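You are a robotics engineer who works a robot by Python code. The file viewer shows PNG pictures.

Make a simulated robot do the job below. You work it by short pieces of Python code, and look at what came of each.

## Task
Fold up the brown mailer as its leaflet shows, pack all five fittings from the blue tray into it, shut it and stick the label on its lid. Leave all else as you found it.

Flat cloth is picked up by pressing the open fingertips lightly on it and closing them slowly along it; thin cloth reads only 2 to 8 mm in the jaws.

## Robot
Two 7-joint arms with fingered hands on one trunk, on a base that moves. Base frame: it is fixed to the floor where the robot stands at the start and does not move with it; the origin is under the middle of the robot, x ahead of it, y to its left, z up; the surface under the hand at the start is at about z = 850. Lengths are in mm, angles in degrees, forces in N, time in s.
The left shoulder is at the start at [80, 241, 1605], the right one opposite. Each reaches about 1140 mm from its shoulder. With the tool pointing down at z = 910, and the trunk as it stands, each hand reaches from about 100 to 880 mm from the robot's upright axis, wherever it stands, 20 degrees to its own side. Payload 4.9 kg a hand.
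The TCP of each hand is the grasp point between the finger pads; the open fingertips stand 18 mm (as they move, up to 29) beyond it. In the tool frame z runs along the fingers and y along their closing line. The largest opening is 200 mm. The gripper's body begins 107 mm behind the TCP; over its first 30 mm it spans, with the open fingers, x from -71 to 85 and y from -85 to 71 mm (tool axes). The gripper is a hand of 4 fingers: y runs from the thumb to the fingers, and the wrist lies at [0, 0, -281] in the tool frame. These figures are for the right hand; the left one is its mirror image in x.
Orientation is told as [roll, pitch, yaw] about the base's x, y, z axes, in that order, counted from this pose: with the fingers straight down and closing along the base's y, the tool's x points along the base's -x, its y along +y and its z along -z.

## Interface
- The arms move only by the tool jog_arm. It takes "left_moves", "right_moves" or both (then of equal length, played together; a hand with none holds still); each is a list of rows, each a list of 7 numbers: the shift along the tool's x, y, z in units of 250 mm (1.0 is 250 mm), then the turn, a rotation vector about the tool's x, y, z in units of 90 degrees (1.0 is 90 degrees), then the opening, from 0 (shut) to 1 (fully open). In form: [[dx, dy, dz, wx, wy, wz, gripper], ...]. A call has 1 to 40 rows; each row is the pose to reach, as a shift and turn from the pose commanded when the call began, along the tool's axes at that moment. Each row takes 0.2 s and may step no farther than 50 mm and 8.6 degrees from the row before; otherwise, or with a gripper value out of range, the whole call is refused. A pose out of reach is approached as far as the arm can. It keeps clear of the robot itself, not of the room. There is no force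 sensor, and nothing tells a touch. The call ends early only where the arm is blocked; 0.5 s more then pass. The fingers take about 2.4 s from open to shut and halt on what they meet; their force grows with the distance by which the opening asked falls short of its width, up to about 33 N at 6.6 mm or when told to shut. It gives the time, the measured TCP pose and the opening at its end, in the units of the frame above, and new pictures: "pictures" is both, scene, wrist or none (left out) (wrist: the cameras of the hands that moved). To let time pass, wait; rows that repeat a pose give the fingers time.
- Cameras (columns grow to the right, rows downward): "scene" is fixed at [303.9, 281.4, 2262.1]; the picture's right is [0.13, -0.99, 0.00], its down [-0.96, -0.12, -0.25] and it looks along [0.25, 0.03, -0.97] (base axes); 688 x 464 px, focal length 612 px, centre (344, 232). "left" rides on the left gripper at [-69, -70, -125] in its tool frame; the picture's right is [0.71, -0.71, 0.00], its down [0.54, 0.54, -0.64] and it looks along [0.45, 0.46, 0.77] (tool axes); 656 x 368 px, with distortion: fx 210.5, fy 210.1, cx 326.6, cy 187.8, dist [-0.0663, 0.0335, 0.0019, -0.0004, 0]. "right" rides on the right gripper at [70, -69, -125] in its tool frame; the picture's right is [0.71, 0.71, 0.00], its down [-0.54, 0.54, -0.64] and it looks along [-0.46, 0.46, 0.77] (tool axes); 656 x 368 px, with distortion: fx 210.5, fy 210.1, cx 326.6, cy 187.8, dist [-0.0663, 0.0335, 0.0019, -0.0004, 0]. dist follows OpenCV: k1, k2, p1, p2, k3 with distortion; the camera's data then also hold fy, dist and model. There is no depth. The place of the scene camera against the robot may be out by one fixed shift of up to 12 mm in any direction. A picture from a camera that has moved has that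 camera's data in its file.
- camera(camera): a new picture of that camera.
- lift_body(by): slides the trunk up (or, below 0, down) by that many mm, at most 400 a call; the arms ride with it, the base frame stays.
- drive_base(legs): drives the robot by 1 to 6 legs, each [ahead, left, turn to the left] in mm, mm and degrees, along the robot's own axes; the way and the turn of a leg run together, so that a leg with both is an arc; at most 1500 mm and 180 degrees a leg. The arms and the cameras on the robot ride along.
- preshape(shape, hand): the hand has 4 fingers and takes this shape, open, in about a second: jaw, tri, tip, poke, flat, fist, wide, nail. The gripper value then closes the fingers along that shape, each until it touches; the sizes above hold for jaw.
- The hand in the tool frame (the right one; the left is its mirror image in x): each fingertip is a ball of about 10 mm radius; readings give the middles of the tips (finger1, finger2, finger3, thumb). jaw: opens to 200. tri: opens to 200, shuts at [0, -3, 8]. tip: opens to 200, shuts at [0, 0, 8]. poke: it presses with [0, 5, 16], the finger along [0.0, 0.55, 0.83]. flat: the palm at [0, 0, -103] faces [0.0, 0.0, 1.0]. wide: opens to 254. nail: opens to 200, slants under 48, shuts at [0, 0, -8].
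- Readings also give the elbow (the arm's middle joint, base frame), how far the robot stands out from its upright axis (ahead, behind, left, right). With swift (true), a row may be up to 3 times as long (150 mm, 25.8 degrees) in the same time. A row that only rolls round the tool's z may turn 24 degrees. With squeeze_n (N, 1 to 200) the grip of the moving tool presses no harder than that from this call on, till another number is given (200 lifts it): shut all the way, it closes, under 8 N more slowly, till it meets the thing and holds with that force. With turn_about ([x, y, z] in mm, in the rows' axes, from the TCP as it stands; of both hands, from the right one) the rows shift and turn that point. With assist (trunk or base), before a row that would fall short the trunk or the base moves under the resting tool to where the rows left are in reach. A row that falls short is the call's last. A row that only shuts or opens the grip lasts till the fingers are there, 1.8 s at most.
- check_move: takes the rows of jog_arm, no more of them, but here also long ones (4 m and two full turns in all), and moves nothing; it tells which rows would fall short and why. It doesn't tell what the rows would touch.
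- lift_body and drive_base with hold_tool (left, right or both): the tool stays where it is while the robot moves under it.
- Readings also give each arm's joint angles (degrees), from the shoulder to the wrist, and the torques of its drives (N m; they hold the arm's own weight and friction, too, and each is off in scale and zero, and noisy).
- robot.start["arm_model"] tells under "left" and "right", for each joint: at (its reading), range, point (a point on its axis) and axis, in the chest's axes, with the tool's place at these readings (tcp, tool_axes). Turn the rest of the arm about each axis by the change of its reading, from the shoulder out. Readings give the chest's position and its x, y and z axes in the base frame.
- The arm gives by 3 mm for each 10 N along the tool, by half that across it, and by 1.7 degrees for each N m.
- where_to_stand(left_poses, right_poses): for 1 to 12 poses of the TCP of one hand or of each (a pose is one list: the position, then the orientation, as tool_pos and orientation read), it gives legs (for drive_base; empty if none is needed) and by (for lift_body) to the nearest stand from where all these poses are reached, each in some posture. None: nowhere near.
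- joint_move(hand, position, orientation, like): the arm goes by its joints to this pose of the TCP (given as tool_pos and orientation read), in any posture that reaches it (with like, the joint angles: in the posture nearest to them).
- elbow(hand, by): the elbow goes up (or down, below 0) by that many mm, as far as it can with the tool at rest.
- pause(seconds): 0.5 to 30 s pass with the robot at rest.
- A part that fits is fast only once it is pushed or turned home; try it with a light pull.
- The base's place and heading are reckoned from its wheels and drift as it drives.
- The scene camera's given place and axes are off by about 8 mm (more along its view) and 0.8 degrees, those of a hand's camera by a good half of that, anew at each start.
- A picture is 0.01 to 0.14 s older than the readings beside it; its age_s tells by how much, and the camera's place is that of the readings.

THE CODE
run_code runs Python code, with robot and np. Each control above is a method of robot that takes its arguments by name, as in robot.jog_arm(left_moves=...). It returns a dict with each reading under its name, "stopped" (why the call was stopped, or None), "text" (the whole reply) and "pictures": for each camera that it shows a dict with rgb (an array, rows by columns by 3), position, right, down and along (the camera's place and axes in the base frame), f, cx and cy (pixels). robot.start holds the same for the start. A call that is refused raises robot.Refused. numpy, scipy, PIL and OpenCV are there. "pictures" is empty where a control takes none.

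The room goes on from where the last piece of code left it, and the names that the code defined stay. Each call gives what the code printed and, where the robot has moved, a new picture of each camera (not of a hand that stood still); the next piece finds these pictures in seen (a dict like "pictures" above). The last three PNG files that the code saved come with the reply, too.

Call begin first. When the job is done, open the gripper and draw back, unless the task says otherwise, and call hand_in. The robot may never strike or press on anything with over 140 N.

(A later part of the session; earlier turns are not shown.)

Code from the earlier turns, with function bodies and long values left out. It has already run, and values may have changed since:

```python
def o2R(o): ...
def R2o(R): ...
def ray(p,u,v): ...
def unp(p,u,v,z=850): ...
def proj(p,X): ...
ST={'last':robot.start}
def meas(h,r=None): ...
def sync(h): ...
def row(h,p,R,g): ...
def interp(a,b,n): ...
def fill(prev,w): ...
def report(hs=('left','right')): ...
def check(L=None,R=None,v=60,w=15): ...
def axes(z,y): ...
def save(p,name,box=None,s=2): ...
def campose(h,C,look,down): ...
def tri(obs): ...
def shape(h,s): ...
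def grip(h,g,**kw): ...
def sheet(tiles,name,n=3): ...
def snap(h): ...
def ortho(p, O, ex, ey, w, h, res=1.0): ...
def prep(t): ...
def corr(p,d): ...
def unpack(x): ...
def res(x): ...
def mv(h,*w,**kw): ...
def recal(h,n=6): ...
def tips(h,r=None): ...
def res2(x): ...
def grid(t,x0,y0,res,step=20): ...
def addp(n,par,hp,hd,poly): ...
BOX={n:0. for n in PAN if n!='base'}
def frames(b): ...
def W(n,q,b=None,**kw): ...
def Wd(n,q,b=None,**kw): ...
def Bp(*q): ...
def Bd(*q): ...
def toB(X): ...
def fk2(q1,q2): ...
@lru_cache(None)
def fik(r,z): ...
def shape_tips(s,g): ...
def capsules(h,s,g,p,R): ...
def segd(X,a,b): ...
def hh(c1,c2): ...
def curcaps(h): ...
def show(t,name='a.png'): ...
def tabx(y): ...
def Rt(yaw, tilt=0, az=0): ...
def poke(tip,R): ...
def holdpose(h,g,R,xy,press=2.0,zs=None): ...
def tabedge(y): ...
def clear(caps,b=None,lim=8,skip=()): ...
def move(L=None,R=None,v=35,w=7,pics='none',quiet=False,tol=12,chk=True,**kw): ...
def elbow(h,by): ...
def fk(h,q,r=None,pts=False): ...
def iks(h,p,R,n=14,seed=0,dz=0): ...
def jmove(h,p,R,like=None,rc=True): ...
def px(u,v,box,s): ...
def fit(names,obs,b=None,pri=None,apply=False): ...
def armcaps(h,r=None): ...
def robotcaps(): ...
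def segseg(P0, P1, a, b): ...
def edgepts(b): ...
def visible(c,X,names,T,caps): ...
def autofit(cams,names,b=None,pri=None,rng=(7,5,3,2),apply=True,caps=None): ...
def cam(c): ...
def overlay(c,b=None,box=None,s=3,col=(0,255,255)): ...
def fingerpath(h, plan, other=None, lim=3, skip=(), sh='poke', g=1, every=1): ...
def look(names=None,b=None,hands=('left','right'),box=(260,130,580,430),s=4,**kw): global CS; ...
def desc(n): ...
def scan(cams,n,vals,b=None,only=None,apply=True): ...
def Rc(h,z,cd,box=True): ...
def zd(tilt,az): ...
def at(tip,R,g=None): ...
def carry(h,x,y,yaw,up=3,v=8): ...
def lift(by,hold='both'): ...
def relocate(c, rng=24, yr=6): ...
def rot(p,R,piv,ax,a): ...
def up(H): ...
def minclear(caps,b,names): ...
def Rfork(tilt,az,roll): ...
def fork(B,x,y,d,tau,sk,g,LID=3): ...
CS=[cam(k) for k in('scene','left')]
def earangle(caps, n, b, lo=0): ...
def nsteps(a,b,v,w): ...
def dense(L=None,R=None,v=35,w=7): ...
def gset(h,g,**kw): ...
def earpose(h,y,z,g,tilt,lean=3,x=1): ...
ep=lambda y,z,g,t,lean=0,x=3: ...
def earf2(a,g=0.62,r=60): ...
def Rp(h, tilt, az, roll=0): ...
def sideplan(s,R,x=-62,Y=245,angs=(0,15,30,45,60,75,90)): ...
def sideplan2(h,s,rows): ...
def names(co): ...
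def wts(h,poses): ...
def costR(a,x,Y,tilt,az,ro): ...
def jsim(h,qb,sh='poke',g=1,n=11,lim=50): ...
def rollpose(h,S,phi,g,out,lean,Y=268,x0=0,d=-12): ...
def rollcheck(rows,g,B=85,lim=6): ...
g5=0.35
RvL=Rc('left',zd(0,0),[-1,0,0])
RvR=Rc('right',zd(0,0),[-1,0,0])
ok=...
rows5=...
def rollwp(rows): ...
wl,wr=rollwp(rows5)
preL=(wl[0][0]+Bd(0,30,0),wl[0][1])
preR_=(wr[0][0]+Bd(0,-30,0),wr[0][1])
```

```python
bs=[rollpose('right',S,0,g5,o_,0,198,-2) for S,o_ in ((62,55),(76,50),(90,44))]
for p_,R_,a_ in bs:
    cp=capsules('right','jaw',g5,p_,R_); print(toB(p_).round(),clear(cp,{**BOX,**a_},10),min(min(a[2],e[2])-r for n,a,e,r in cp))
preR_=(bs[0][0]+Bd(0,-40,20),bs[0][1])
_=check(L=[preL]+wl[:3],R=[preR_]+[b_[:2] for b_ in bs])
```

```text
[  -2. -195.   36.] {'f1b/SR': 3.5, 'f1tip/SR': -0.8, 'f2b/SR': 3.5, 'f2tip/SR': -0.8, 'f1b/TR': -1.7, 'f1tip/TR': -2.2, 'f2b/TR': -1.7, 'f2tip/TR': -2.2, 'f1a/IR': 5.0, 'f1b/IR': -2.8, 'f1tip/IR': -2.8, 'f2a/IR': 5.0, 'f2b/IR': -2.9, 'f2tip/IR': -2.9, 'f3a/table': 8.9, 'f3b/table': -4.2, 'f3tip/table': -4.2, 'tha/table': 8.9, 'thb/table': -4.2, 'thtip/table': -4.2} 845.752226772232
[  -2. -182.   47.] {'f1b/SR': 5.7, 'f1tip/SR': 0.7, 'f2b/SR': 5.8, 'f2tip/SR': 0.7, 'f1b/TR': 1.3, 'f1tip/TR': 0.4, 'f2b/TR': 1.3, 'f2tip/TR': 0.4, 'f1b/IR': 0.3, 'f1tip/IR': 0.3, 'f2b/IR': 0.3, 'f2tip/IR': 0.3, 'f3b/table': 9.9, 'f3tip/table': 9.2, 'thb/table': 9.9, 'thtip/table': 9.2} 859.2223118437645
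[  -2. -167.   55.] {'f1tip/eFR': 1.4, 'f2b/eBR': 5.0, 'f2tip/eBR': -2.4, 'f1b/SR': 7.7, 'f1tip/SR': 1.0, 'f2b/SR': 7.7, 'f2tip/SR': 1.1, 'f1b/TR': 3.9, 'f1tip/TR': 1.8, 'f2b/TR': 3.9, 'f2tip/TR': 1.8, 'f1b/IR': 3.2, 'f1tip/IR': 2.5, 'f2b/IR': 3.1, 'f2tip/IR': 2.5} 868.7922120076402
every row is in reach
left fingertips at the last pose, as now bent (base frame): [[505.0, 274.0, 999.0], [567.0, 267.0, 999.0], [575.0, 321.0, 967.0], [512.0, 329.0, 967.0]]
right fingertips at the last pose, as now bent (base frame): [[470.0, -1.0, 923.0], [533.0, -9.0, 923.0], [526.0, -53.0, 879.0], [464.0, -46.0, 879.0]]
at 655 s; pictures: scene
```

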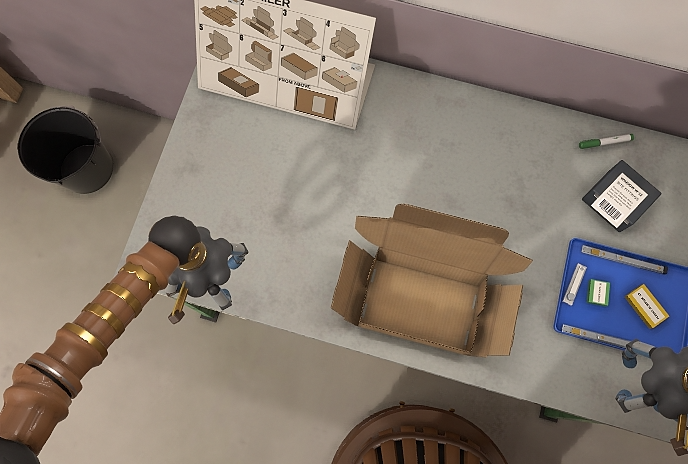

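```python
def overtray(caps):
    m=1e9
    for n,a,e,r in caps:
        X=np.linspace(a,e,6); k=(X[:,0]>430-r)&(X[:,1]<-140+r)
        if k.any(): m=min(m,X[k,2].min()-r)
    return round(float(m))
bs=[rollpose('right',S,0,g5,o_,0,Y,-2) for S,o_,Y in ((62,44,262),(76,44,232),(90,42,208))]
preR_=(bs[0][0]+Bd(0,-30,0),bs[0][1])
for p_,R_,a_ in bs+[(*preR_,{})]:
    cp=capsules('right','jaw',g5,p_,R_); print(toB(p_).round(),clear(cp,{**BOX,**a_},3),min(min(a[2],e[2])-r for n,a,e,r in cp),overtray(cp))
move(L=[(preL[0]+Bd(0,40,30),preL[1]),preL],R=[(preR_[0]+Bd(0,-40,50),preR_[1]),preR_],v=25)
b=look(['x','y','yaw'],{},box=(220,130,640,430),s=3)
```

```text
[  -2. -229.   98.] {'f1b/IR': -6.5, 'f1tip/IR': -6.5, 'f2b/IR': -6.7, 'f2tip/IR': -6.7} 911.2979520865941 914
[  -2. -192.   83.] {'f1b/IR': -1.7, 'f1tip/IR': -1.7, 'f2b/IR': -1.8, 'f2tip/IR': -1.8} 896.7553483825618 919
[  -2. -167.   66.] {'f2tip/eBR': -1.5, 'f1tip/SR': 1.2, 'f2tip/SR': 1.2, 'f1tip/TR': 1.0, 'f2tip/TR': 1.0, 'f1b/IR': 2.5, 'f1tip/IR': 1.4, 'f2b/IR': 2.5, 'f2tip/IR': 1.4} 880.4167889669767 947
[  -2. -259.   98.] {} 911.2979520865941 911
left pos [552.7 387.2 966.8] o [  30.9  -27.  -150. ] err [ 1.4 -0.6 -0.2] [-0.2 -0.1 -0.1] w 70.7 q [78, 60, -109, 79, 104, -71, -57] t 658.2
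right pos [ 486.4 -124.   948.3] o [ 34.5  29.5 -42.7] err [ 0.4  0.2 -0.9] [ 0.2 -0.   0.2] w 69.3 q [68, 65, -134, 105, 92, -25, -13] t 658.2
{'x': '520.9±0.2', 'y': '132.4±0.2', 'yaw': '-7.1±0.1'} n [586, 305, 270] med 0.7
at 658 s; pictures: scene, right, left, a.png, b.png
```

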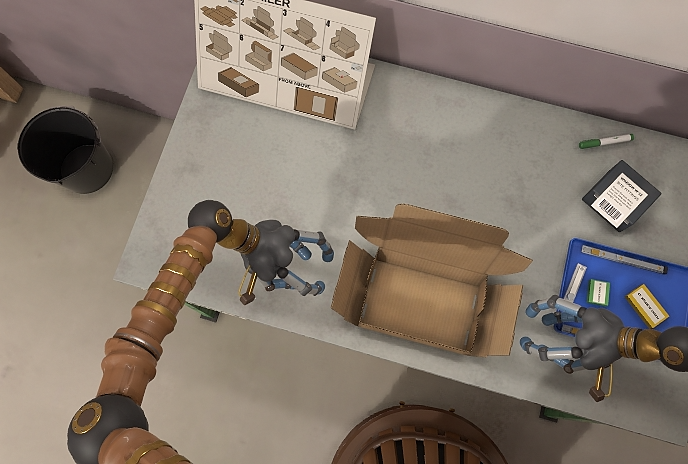

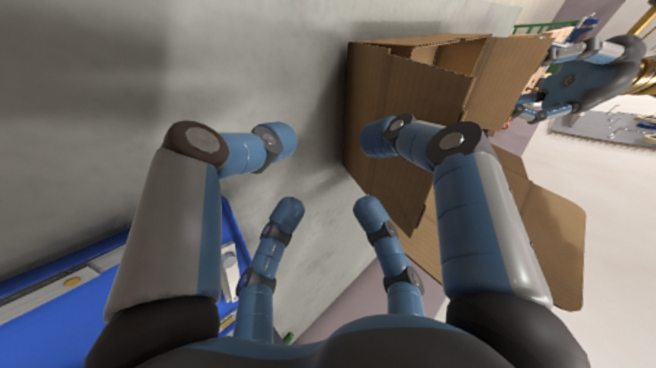

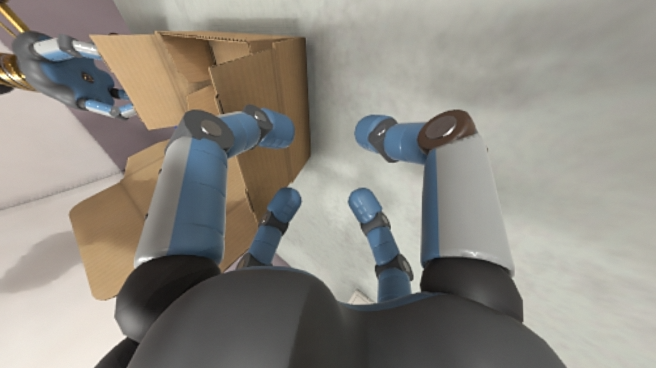

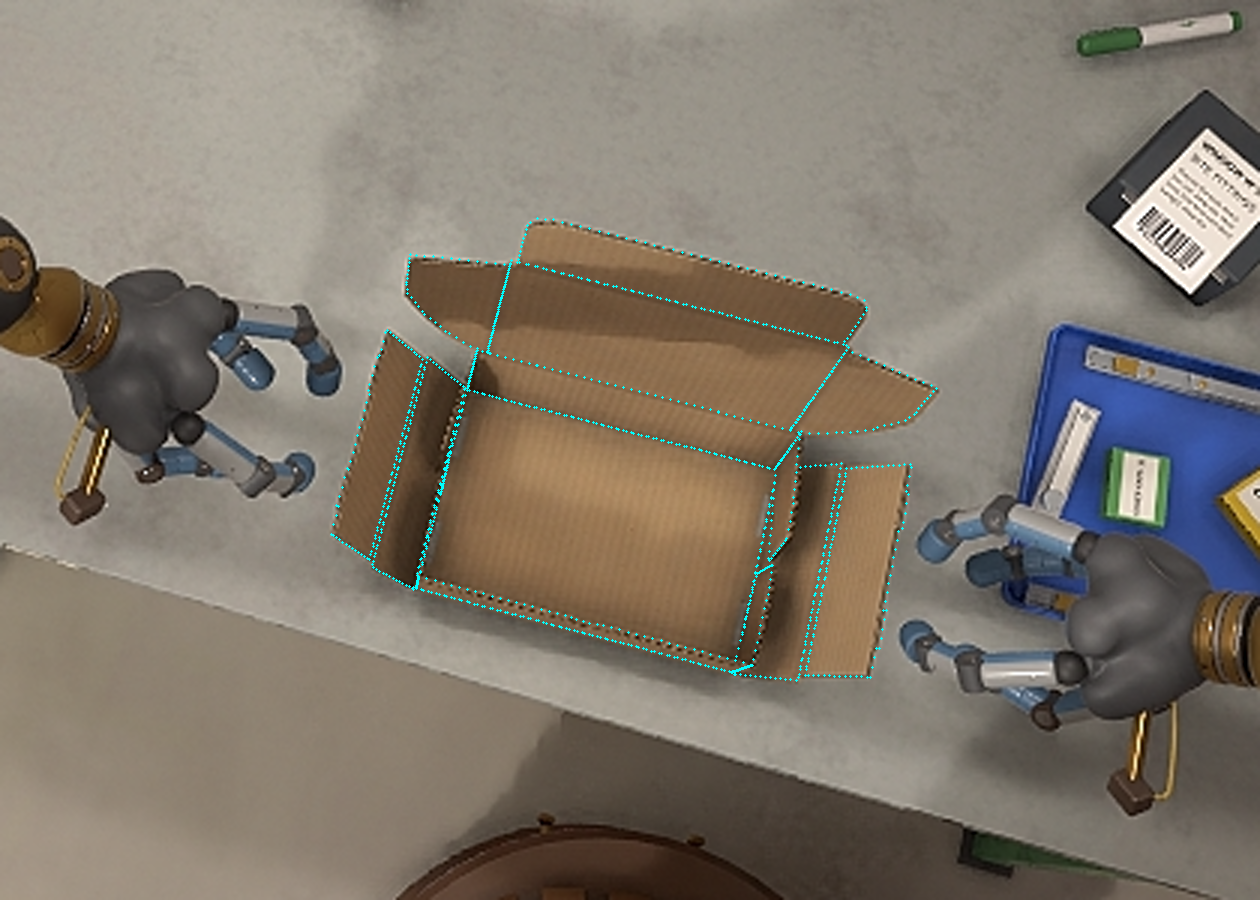

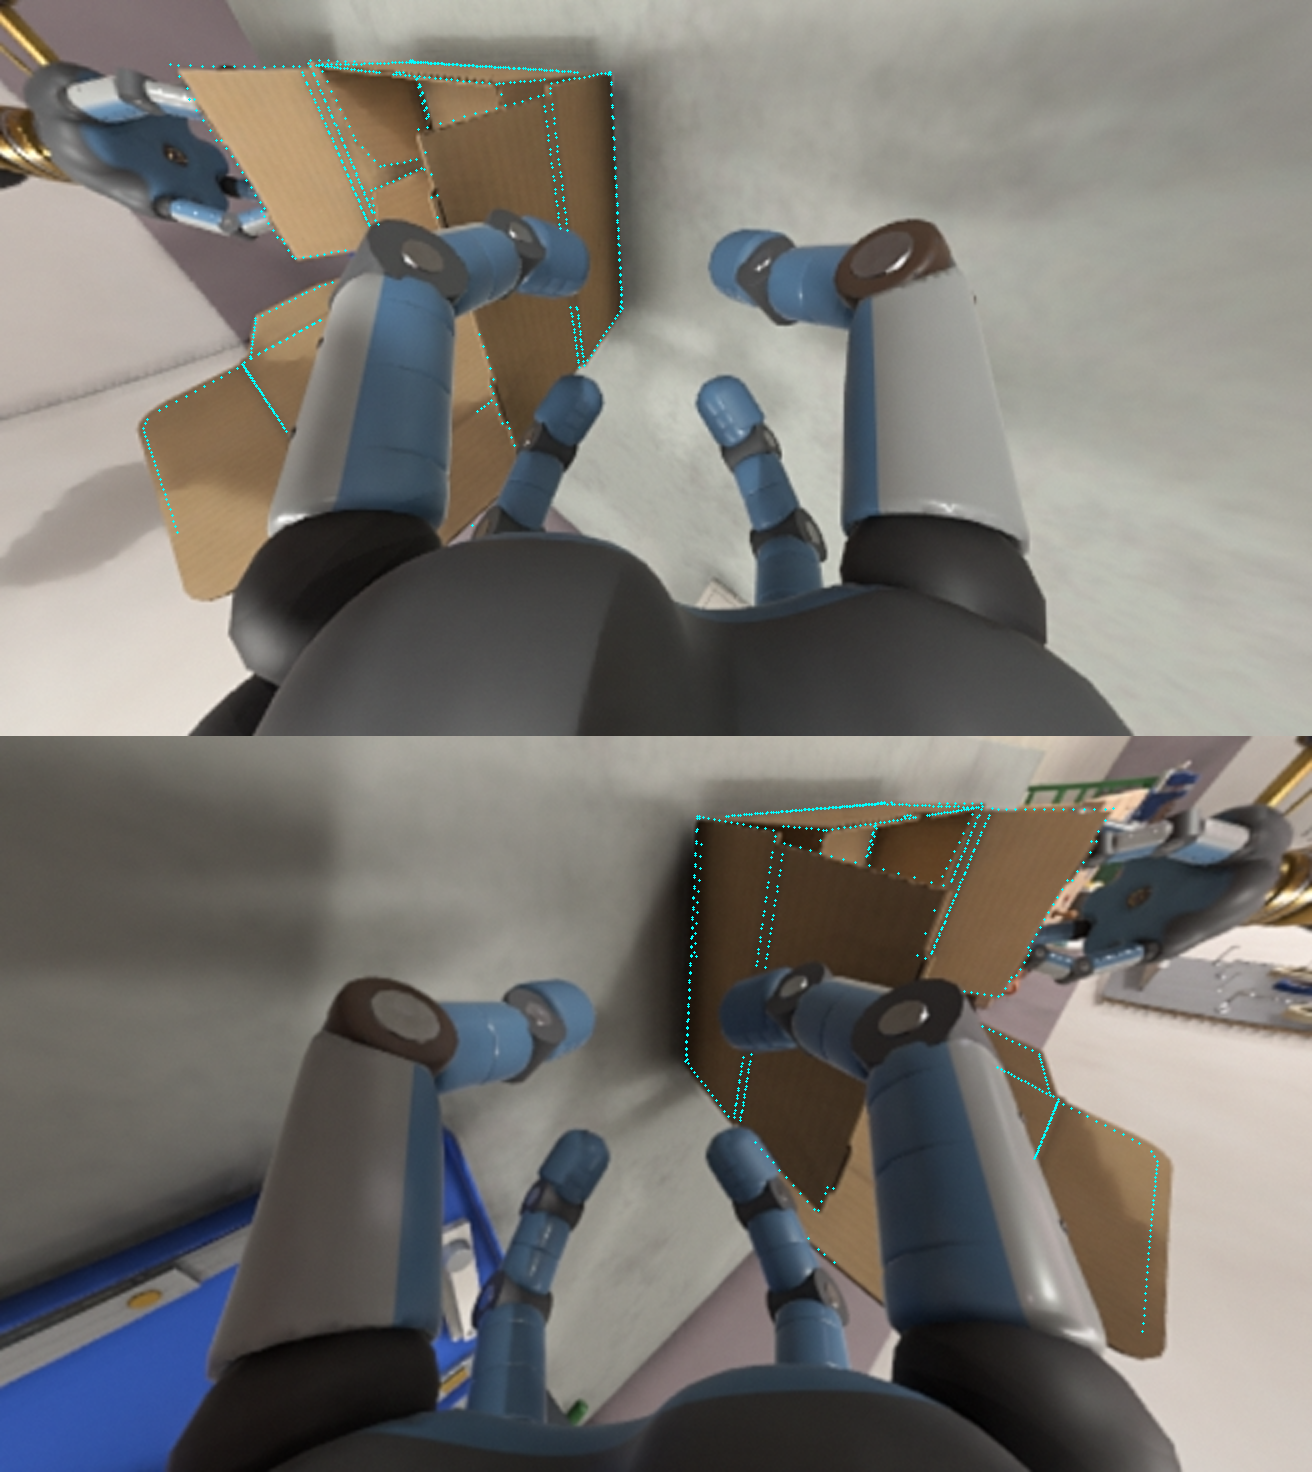

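```python
wl,wr=rollwp(rows5)
bs=[rollpose('right',S,0,g5,o_,0,Y,-2,-11.5) for S,o_,Y in ((66,44,262),(78,44,232),(90,42,208))]
move(L=wl[:3],R=[b_[:2] for b_ in bs],v=8)
mv('left',*wl[3:5],v=6)
b=look(['x','y','yaw','TL','IL','SR','B'],{'SL':90,'SR':90,'TL':25,'IL':15,'TR':2,'IR':2,'eFL':90,'eBL':90,'eFR':90,'eBR':90},box=(260,130,600,430),s=3)
```

```text
left pos [541.3 302.5 989.1] o [  22.1  -20.7 -146. ] err [ 1.4  1.1 -0.9] [0.1 0.1 0.1] w 70.1 q [76, 64, -115, 98, 90, -62, -32] t 661.6
right pos [497.6 -34.  917.1] o [ 32.6  28.1 -43.5] err [-0.8 -1.  -0.6] [-0.  -0.2  0.1] w 69.4 q [58, 58, -131, 101, 72, -25, 8] t 661.6
left pos [534.7 258.8 990.9] o [   8.6   -8.5 -142.7] err [0.3 1.  0.4] [-0.1  0.   0. ] w 70.5 q [67, 68, -118, 109, 68, -64, -3] t 663.7
{'x': '521.3±0.2', 'y': '135.2±0.3', 'yaw': '-6.7±0.1', 'TL': '-11.0±5.9', 'IL': '54.7±6.7', 'SR': '88.3±0.3', 'B': '79.6±0.1'} n [398, 309, 260] med 0.79
at 664 s; pictures: scene, right, left, a.png, b.png
```

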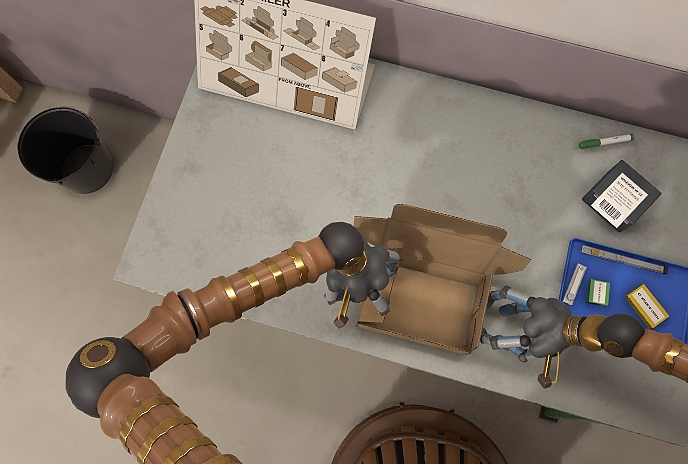

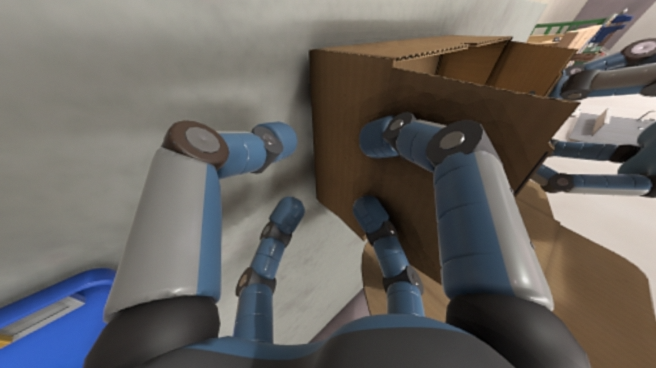

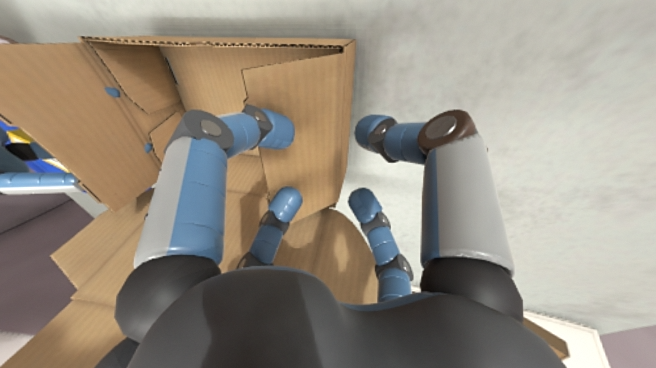

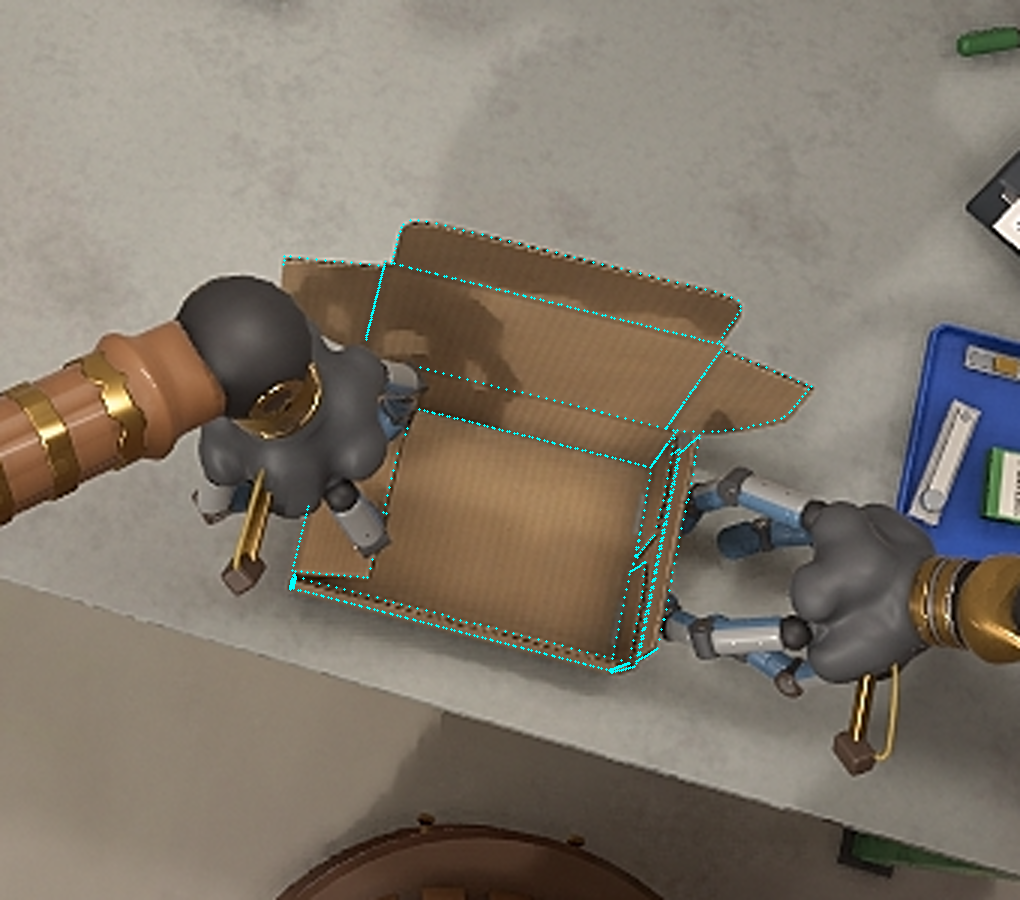

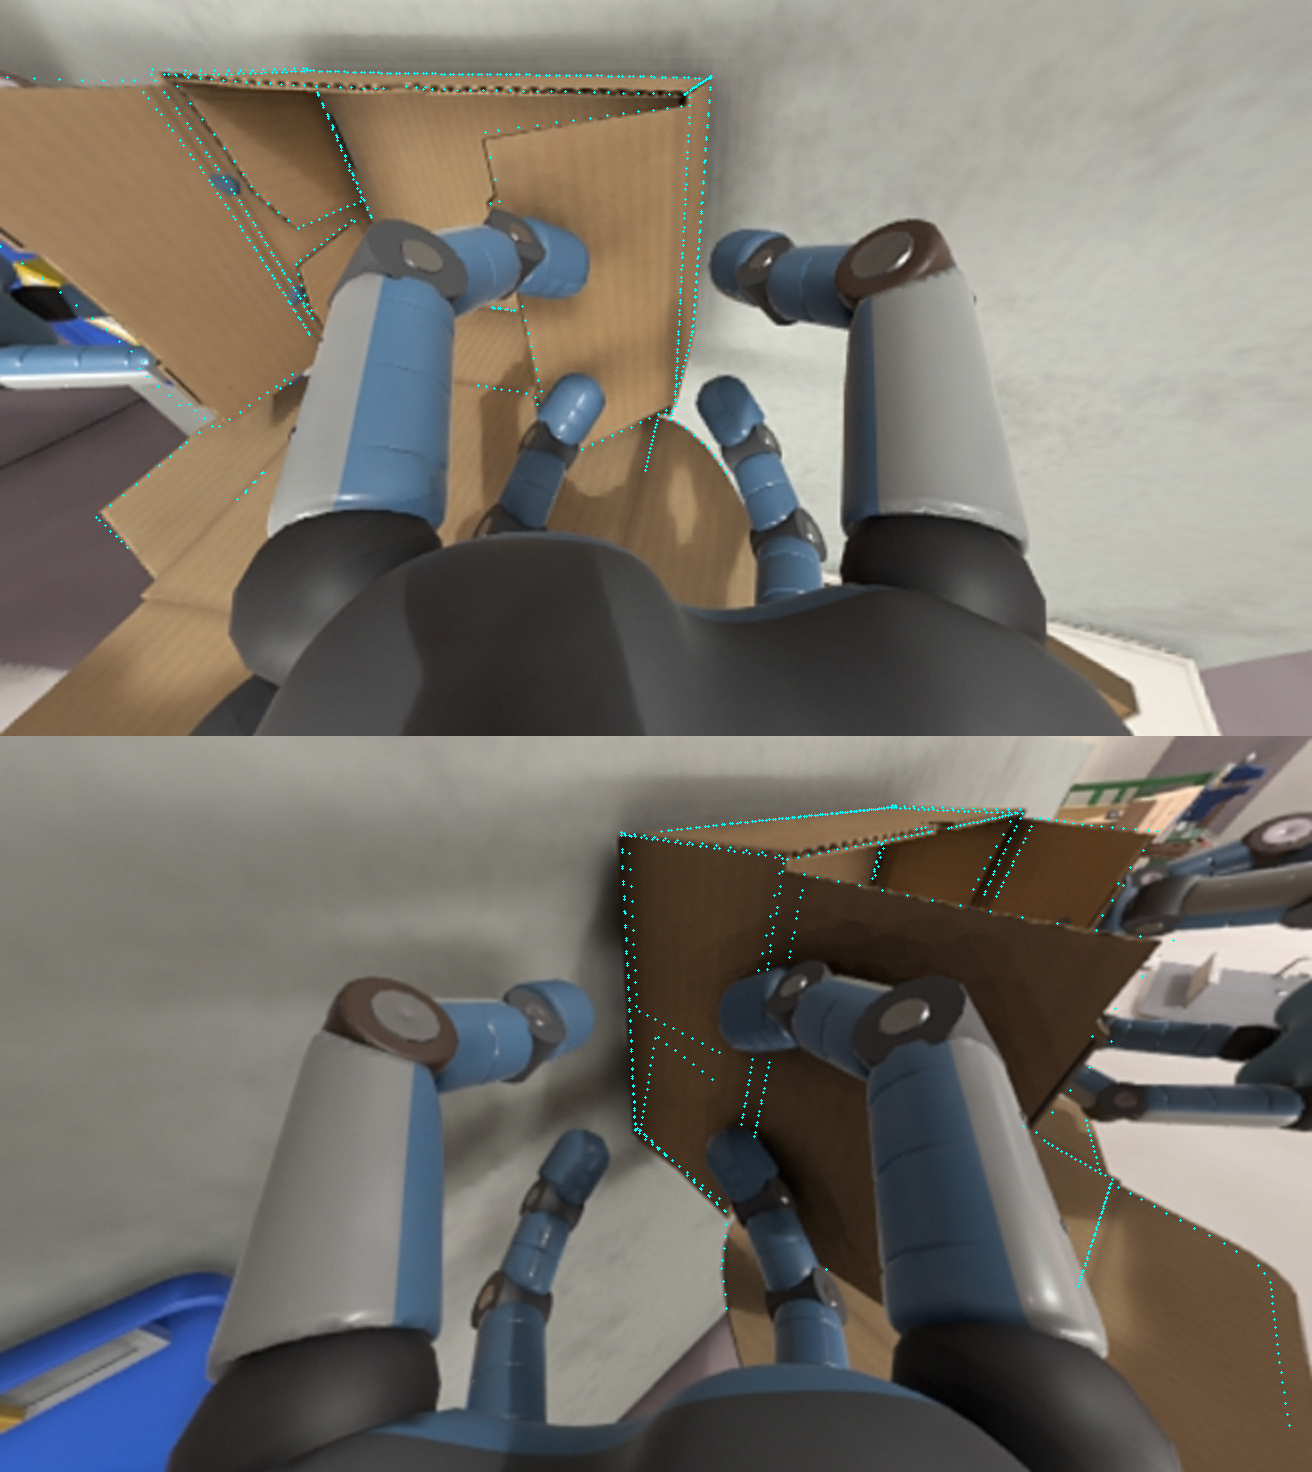

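```python
BOX.update(y=134.0)
wl,wr=rollwp(rows5)
mv('left',*wl[5:],v=6)
b=look(['x','y','yaw','TL','IL','B','F'],{'TL':45,'IL':43},box=(260,130,600,430),s=3)
save(CS[1],'c.png',(200,0,460,260),4)
```

```text
left pos [532.5 235.2 953.1] o [   0.3   -0.3 -141.6] err [ 1.2 -1.1  0.2] [-0.4  0.   0.1] w 70.0 q [58, 66, -122, 108, 56, -70, 11] t 666.2
{'x': '521.0±0.2', 'y': '136.2±0.3', 'yaw': '-7.0±0.1', 'TL': '48.6±6.9', 'IL': '42.3±7.3', 'B': '81.7±0.1', 'F': '91.2±0.3'} n [372, 263, 247] med 0.69
at 666 s; pictures: scene, left, a.png, b.png, c.png
```

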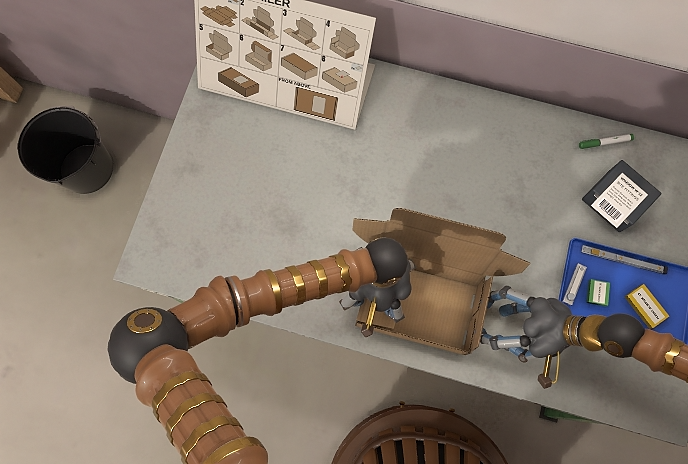

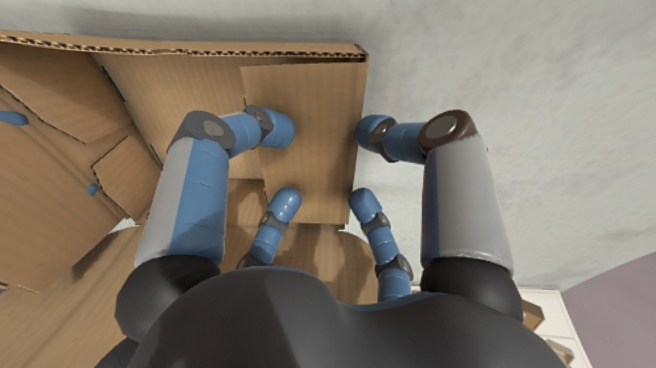

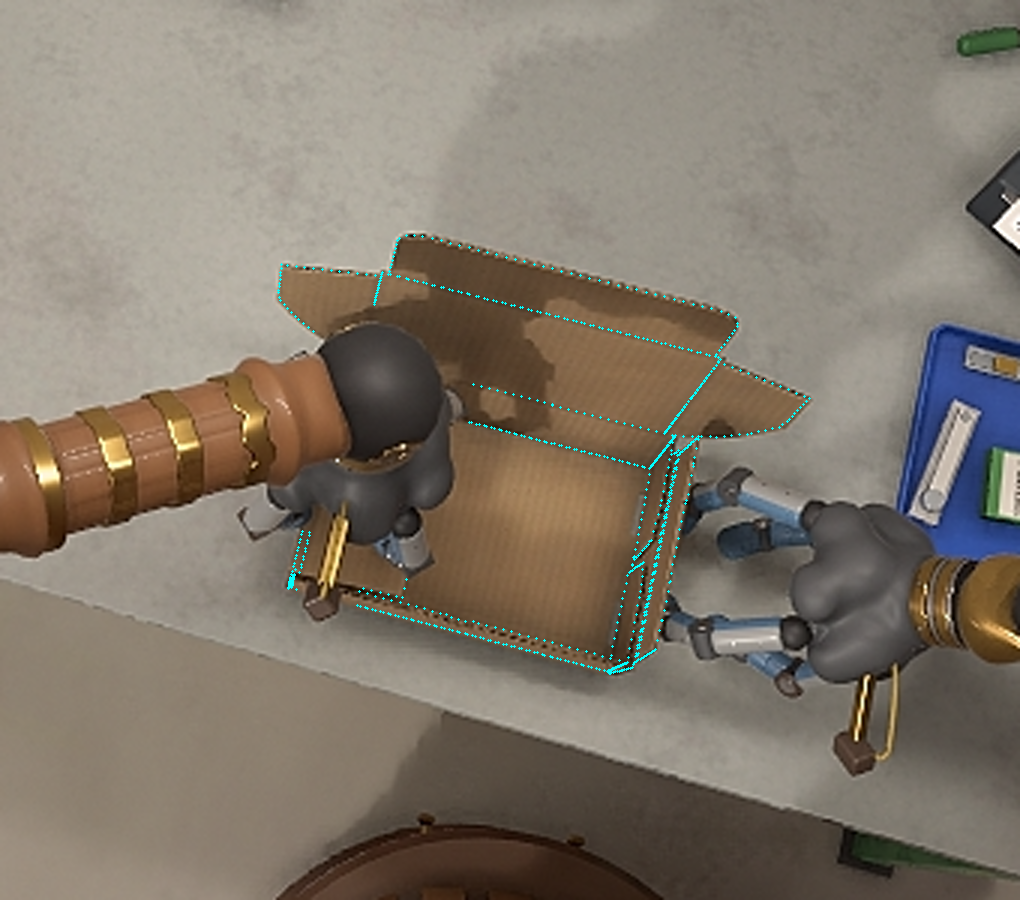

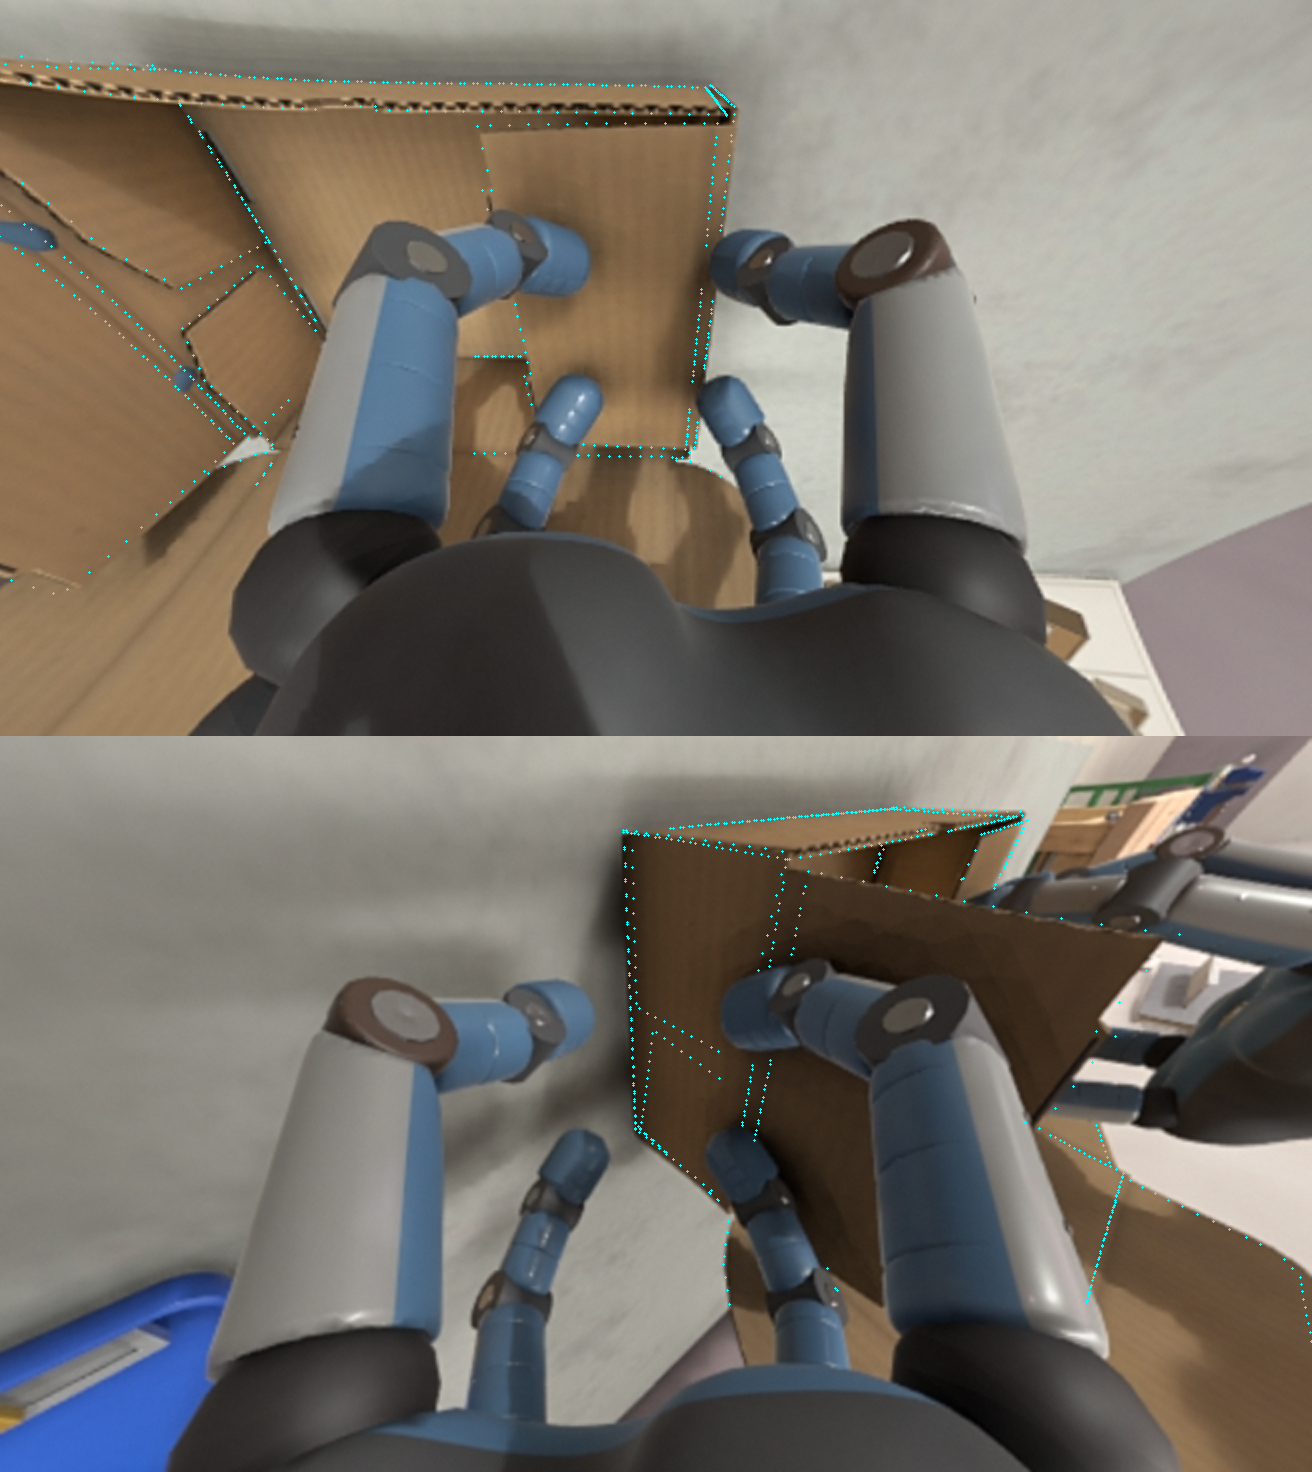

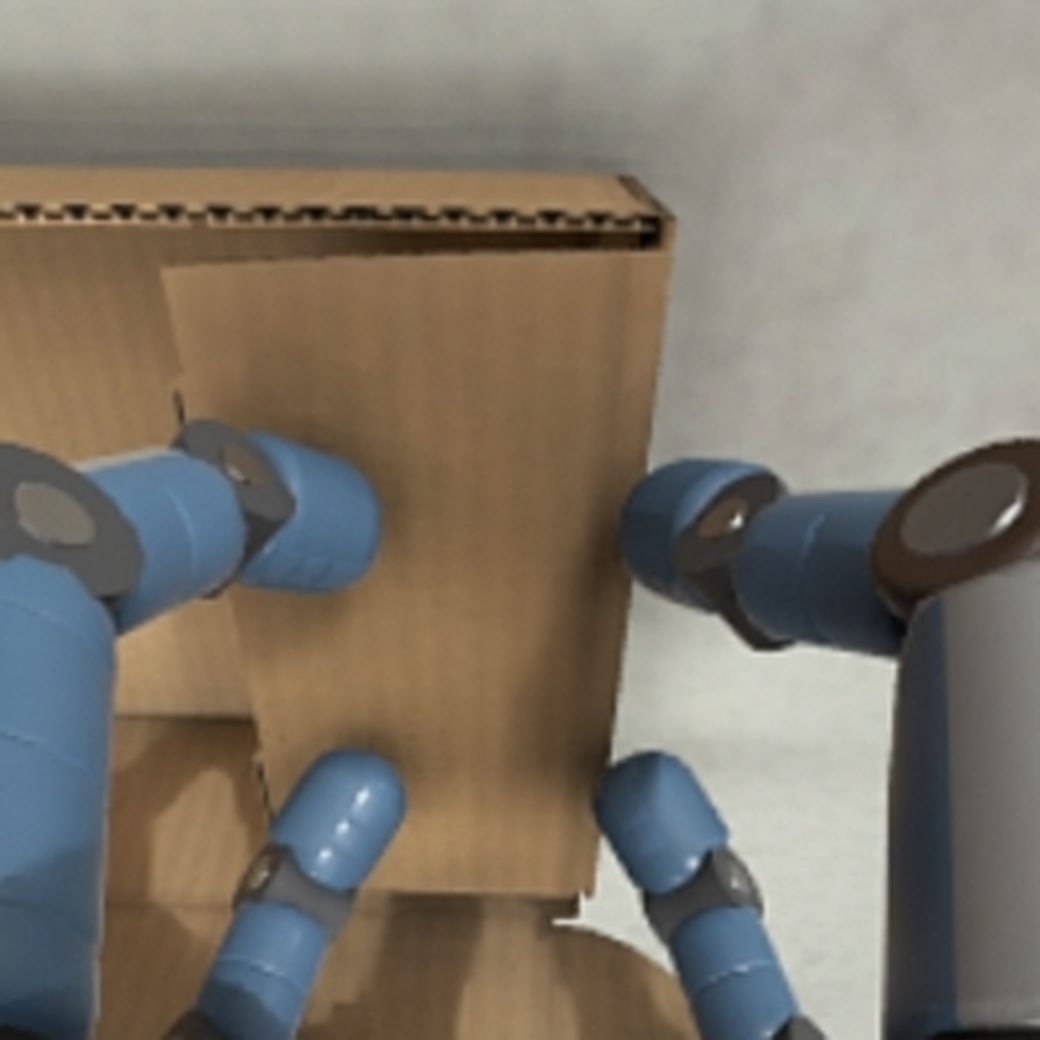

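```python
def vh(h,y,z,x=-2,g=None):
    s_=1 if h=='left' else -1; Rq=Rc(h,[0,0,-1],[-1,0,0]); return at(Bp(x,s_*y,z),Rq,g)
print(toB(meas('left')[0]))
mv('left',vh('left',109.5,90),vh('left',109.5,72),vh('left',109,55),v=5)
b=look(['x','y','yaw','TL','IL','B','SL'],{'TL':70,'IL':65},box=(260,130,600,430),s=3)
save(CS[1],'c.png',(200,0,460,260),4); print(np.round(ST['last']['left_fingertips']))
```

```text
[ -0.63906953  99.67702948 101.6       ]
left pos [533.3 246.1 914.9] o [-1.00e-01 -2.00e-01 -1.42e+02] err [1.  1.5 0.4] [-0.   0.2  0. ] w 70.0 q [58, 64, -124, 103, 54, -68, 9] t 668.7
{'x': '520.8±0.2', 'y': '141.4±0.3', 'yaw': '-6.8±0.1', 'TL': '79.4±8.5', 'IL': '50.8±8.7', 'B': '85.2±0.1', 'SL': '89.7±0.4'} n [333, 260, 210] med 0.67
[[-45.  -0.   7.]
 [  0.  45.   8.]
 [ 44.  -0.   8.]
 [  0. -44.   8.]]
at 669 s; pictures: scene, left, a.png, b.png, c.png
```

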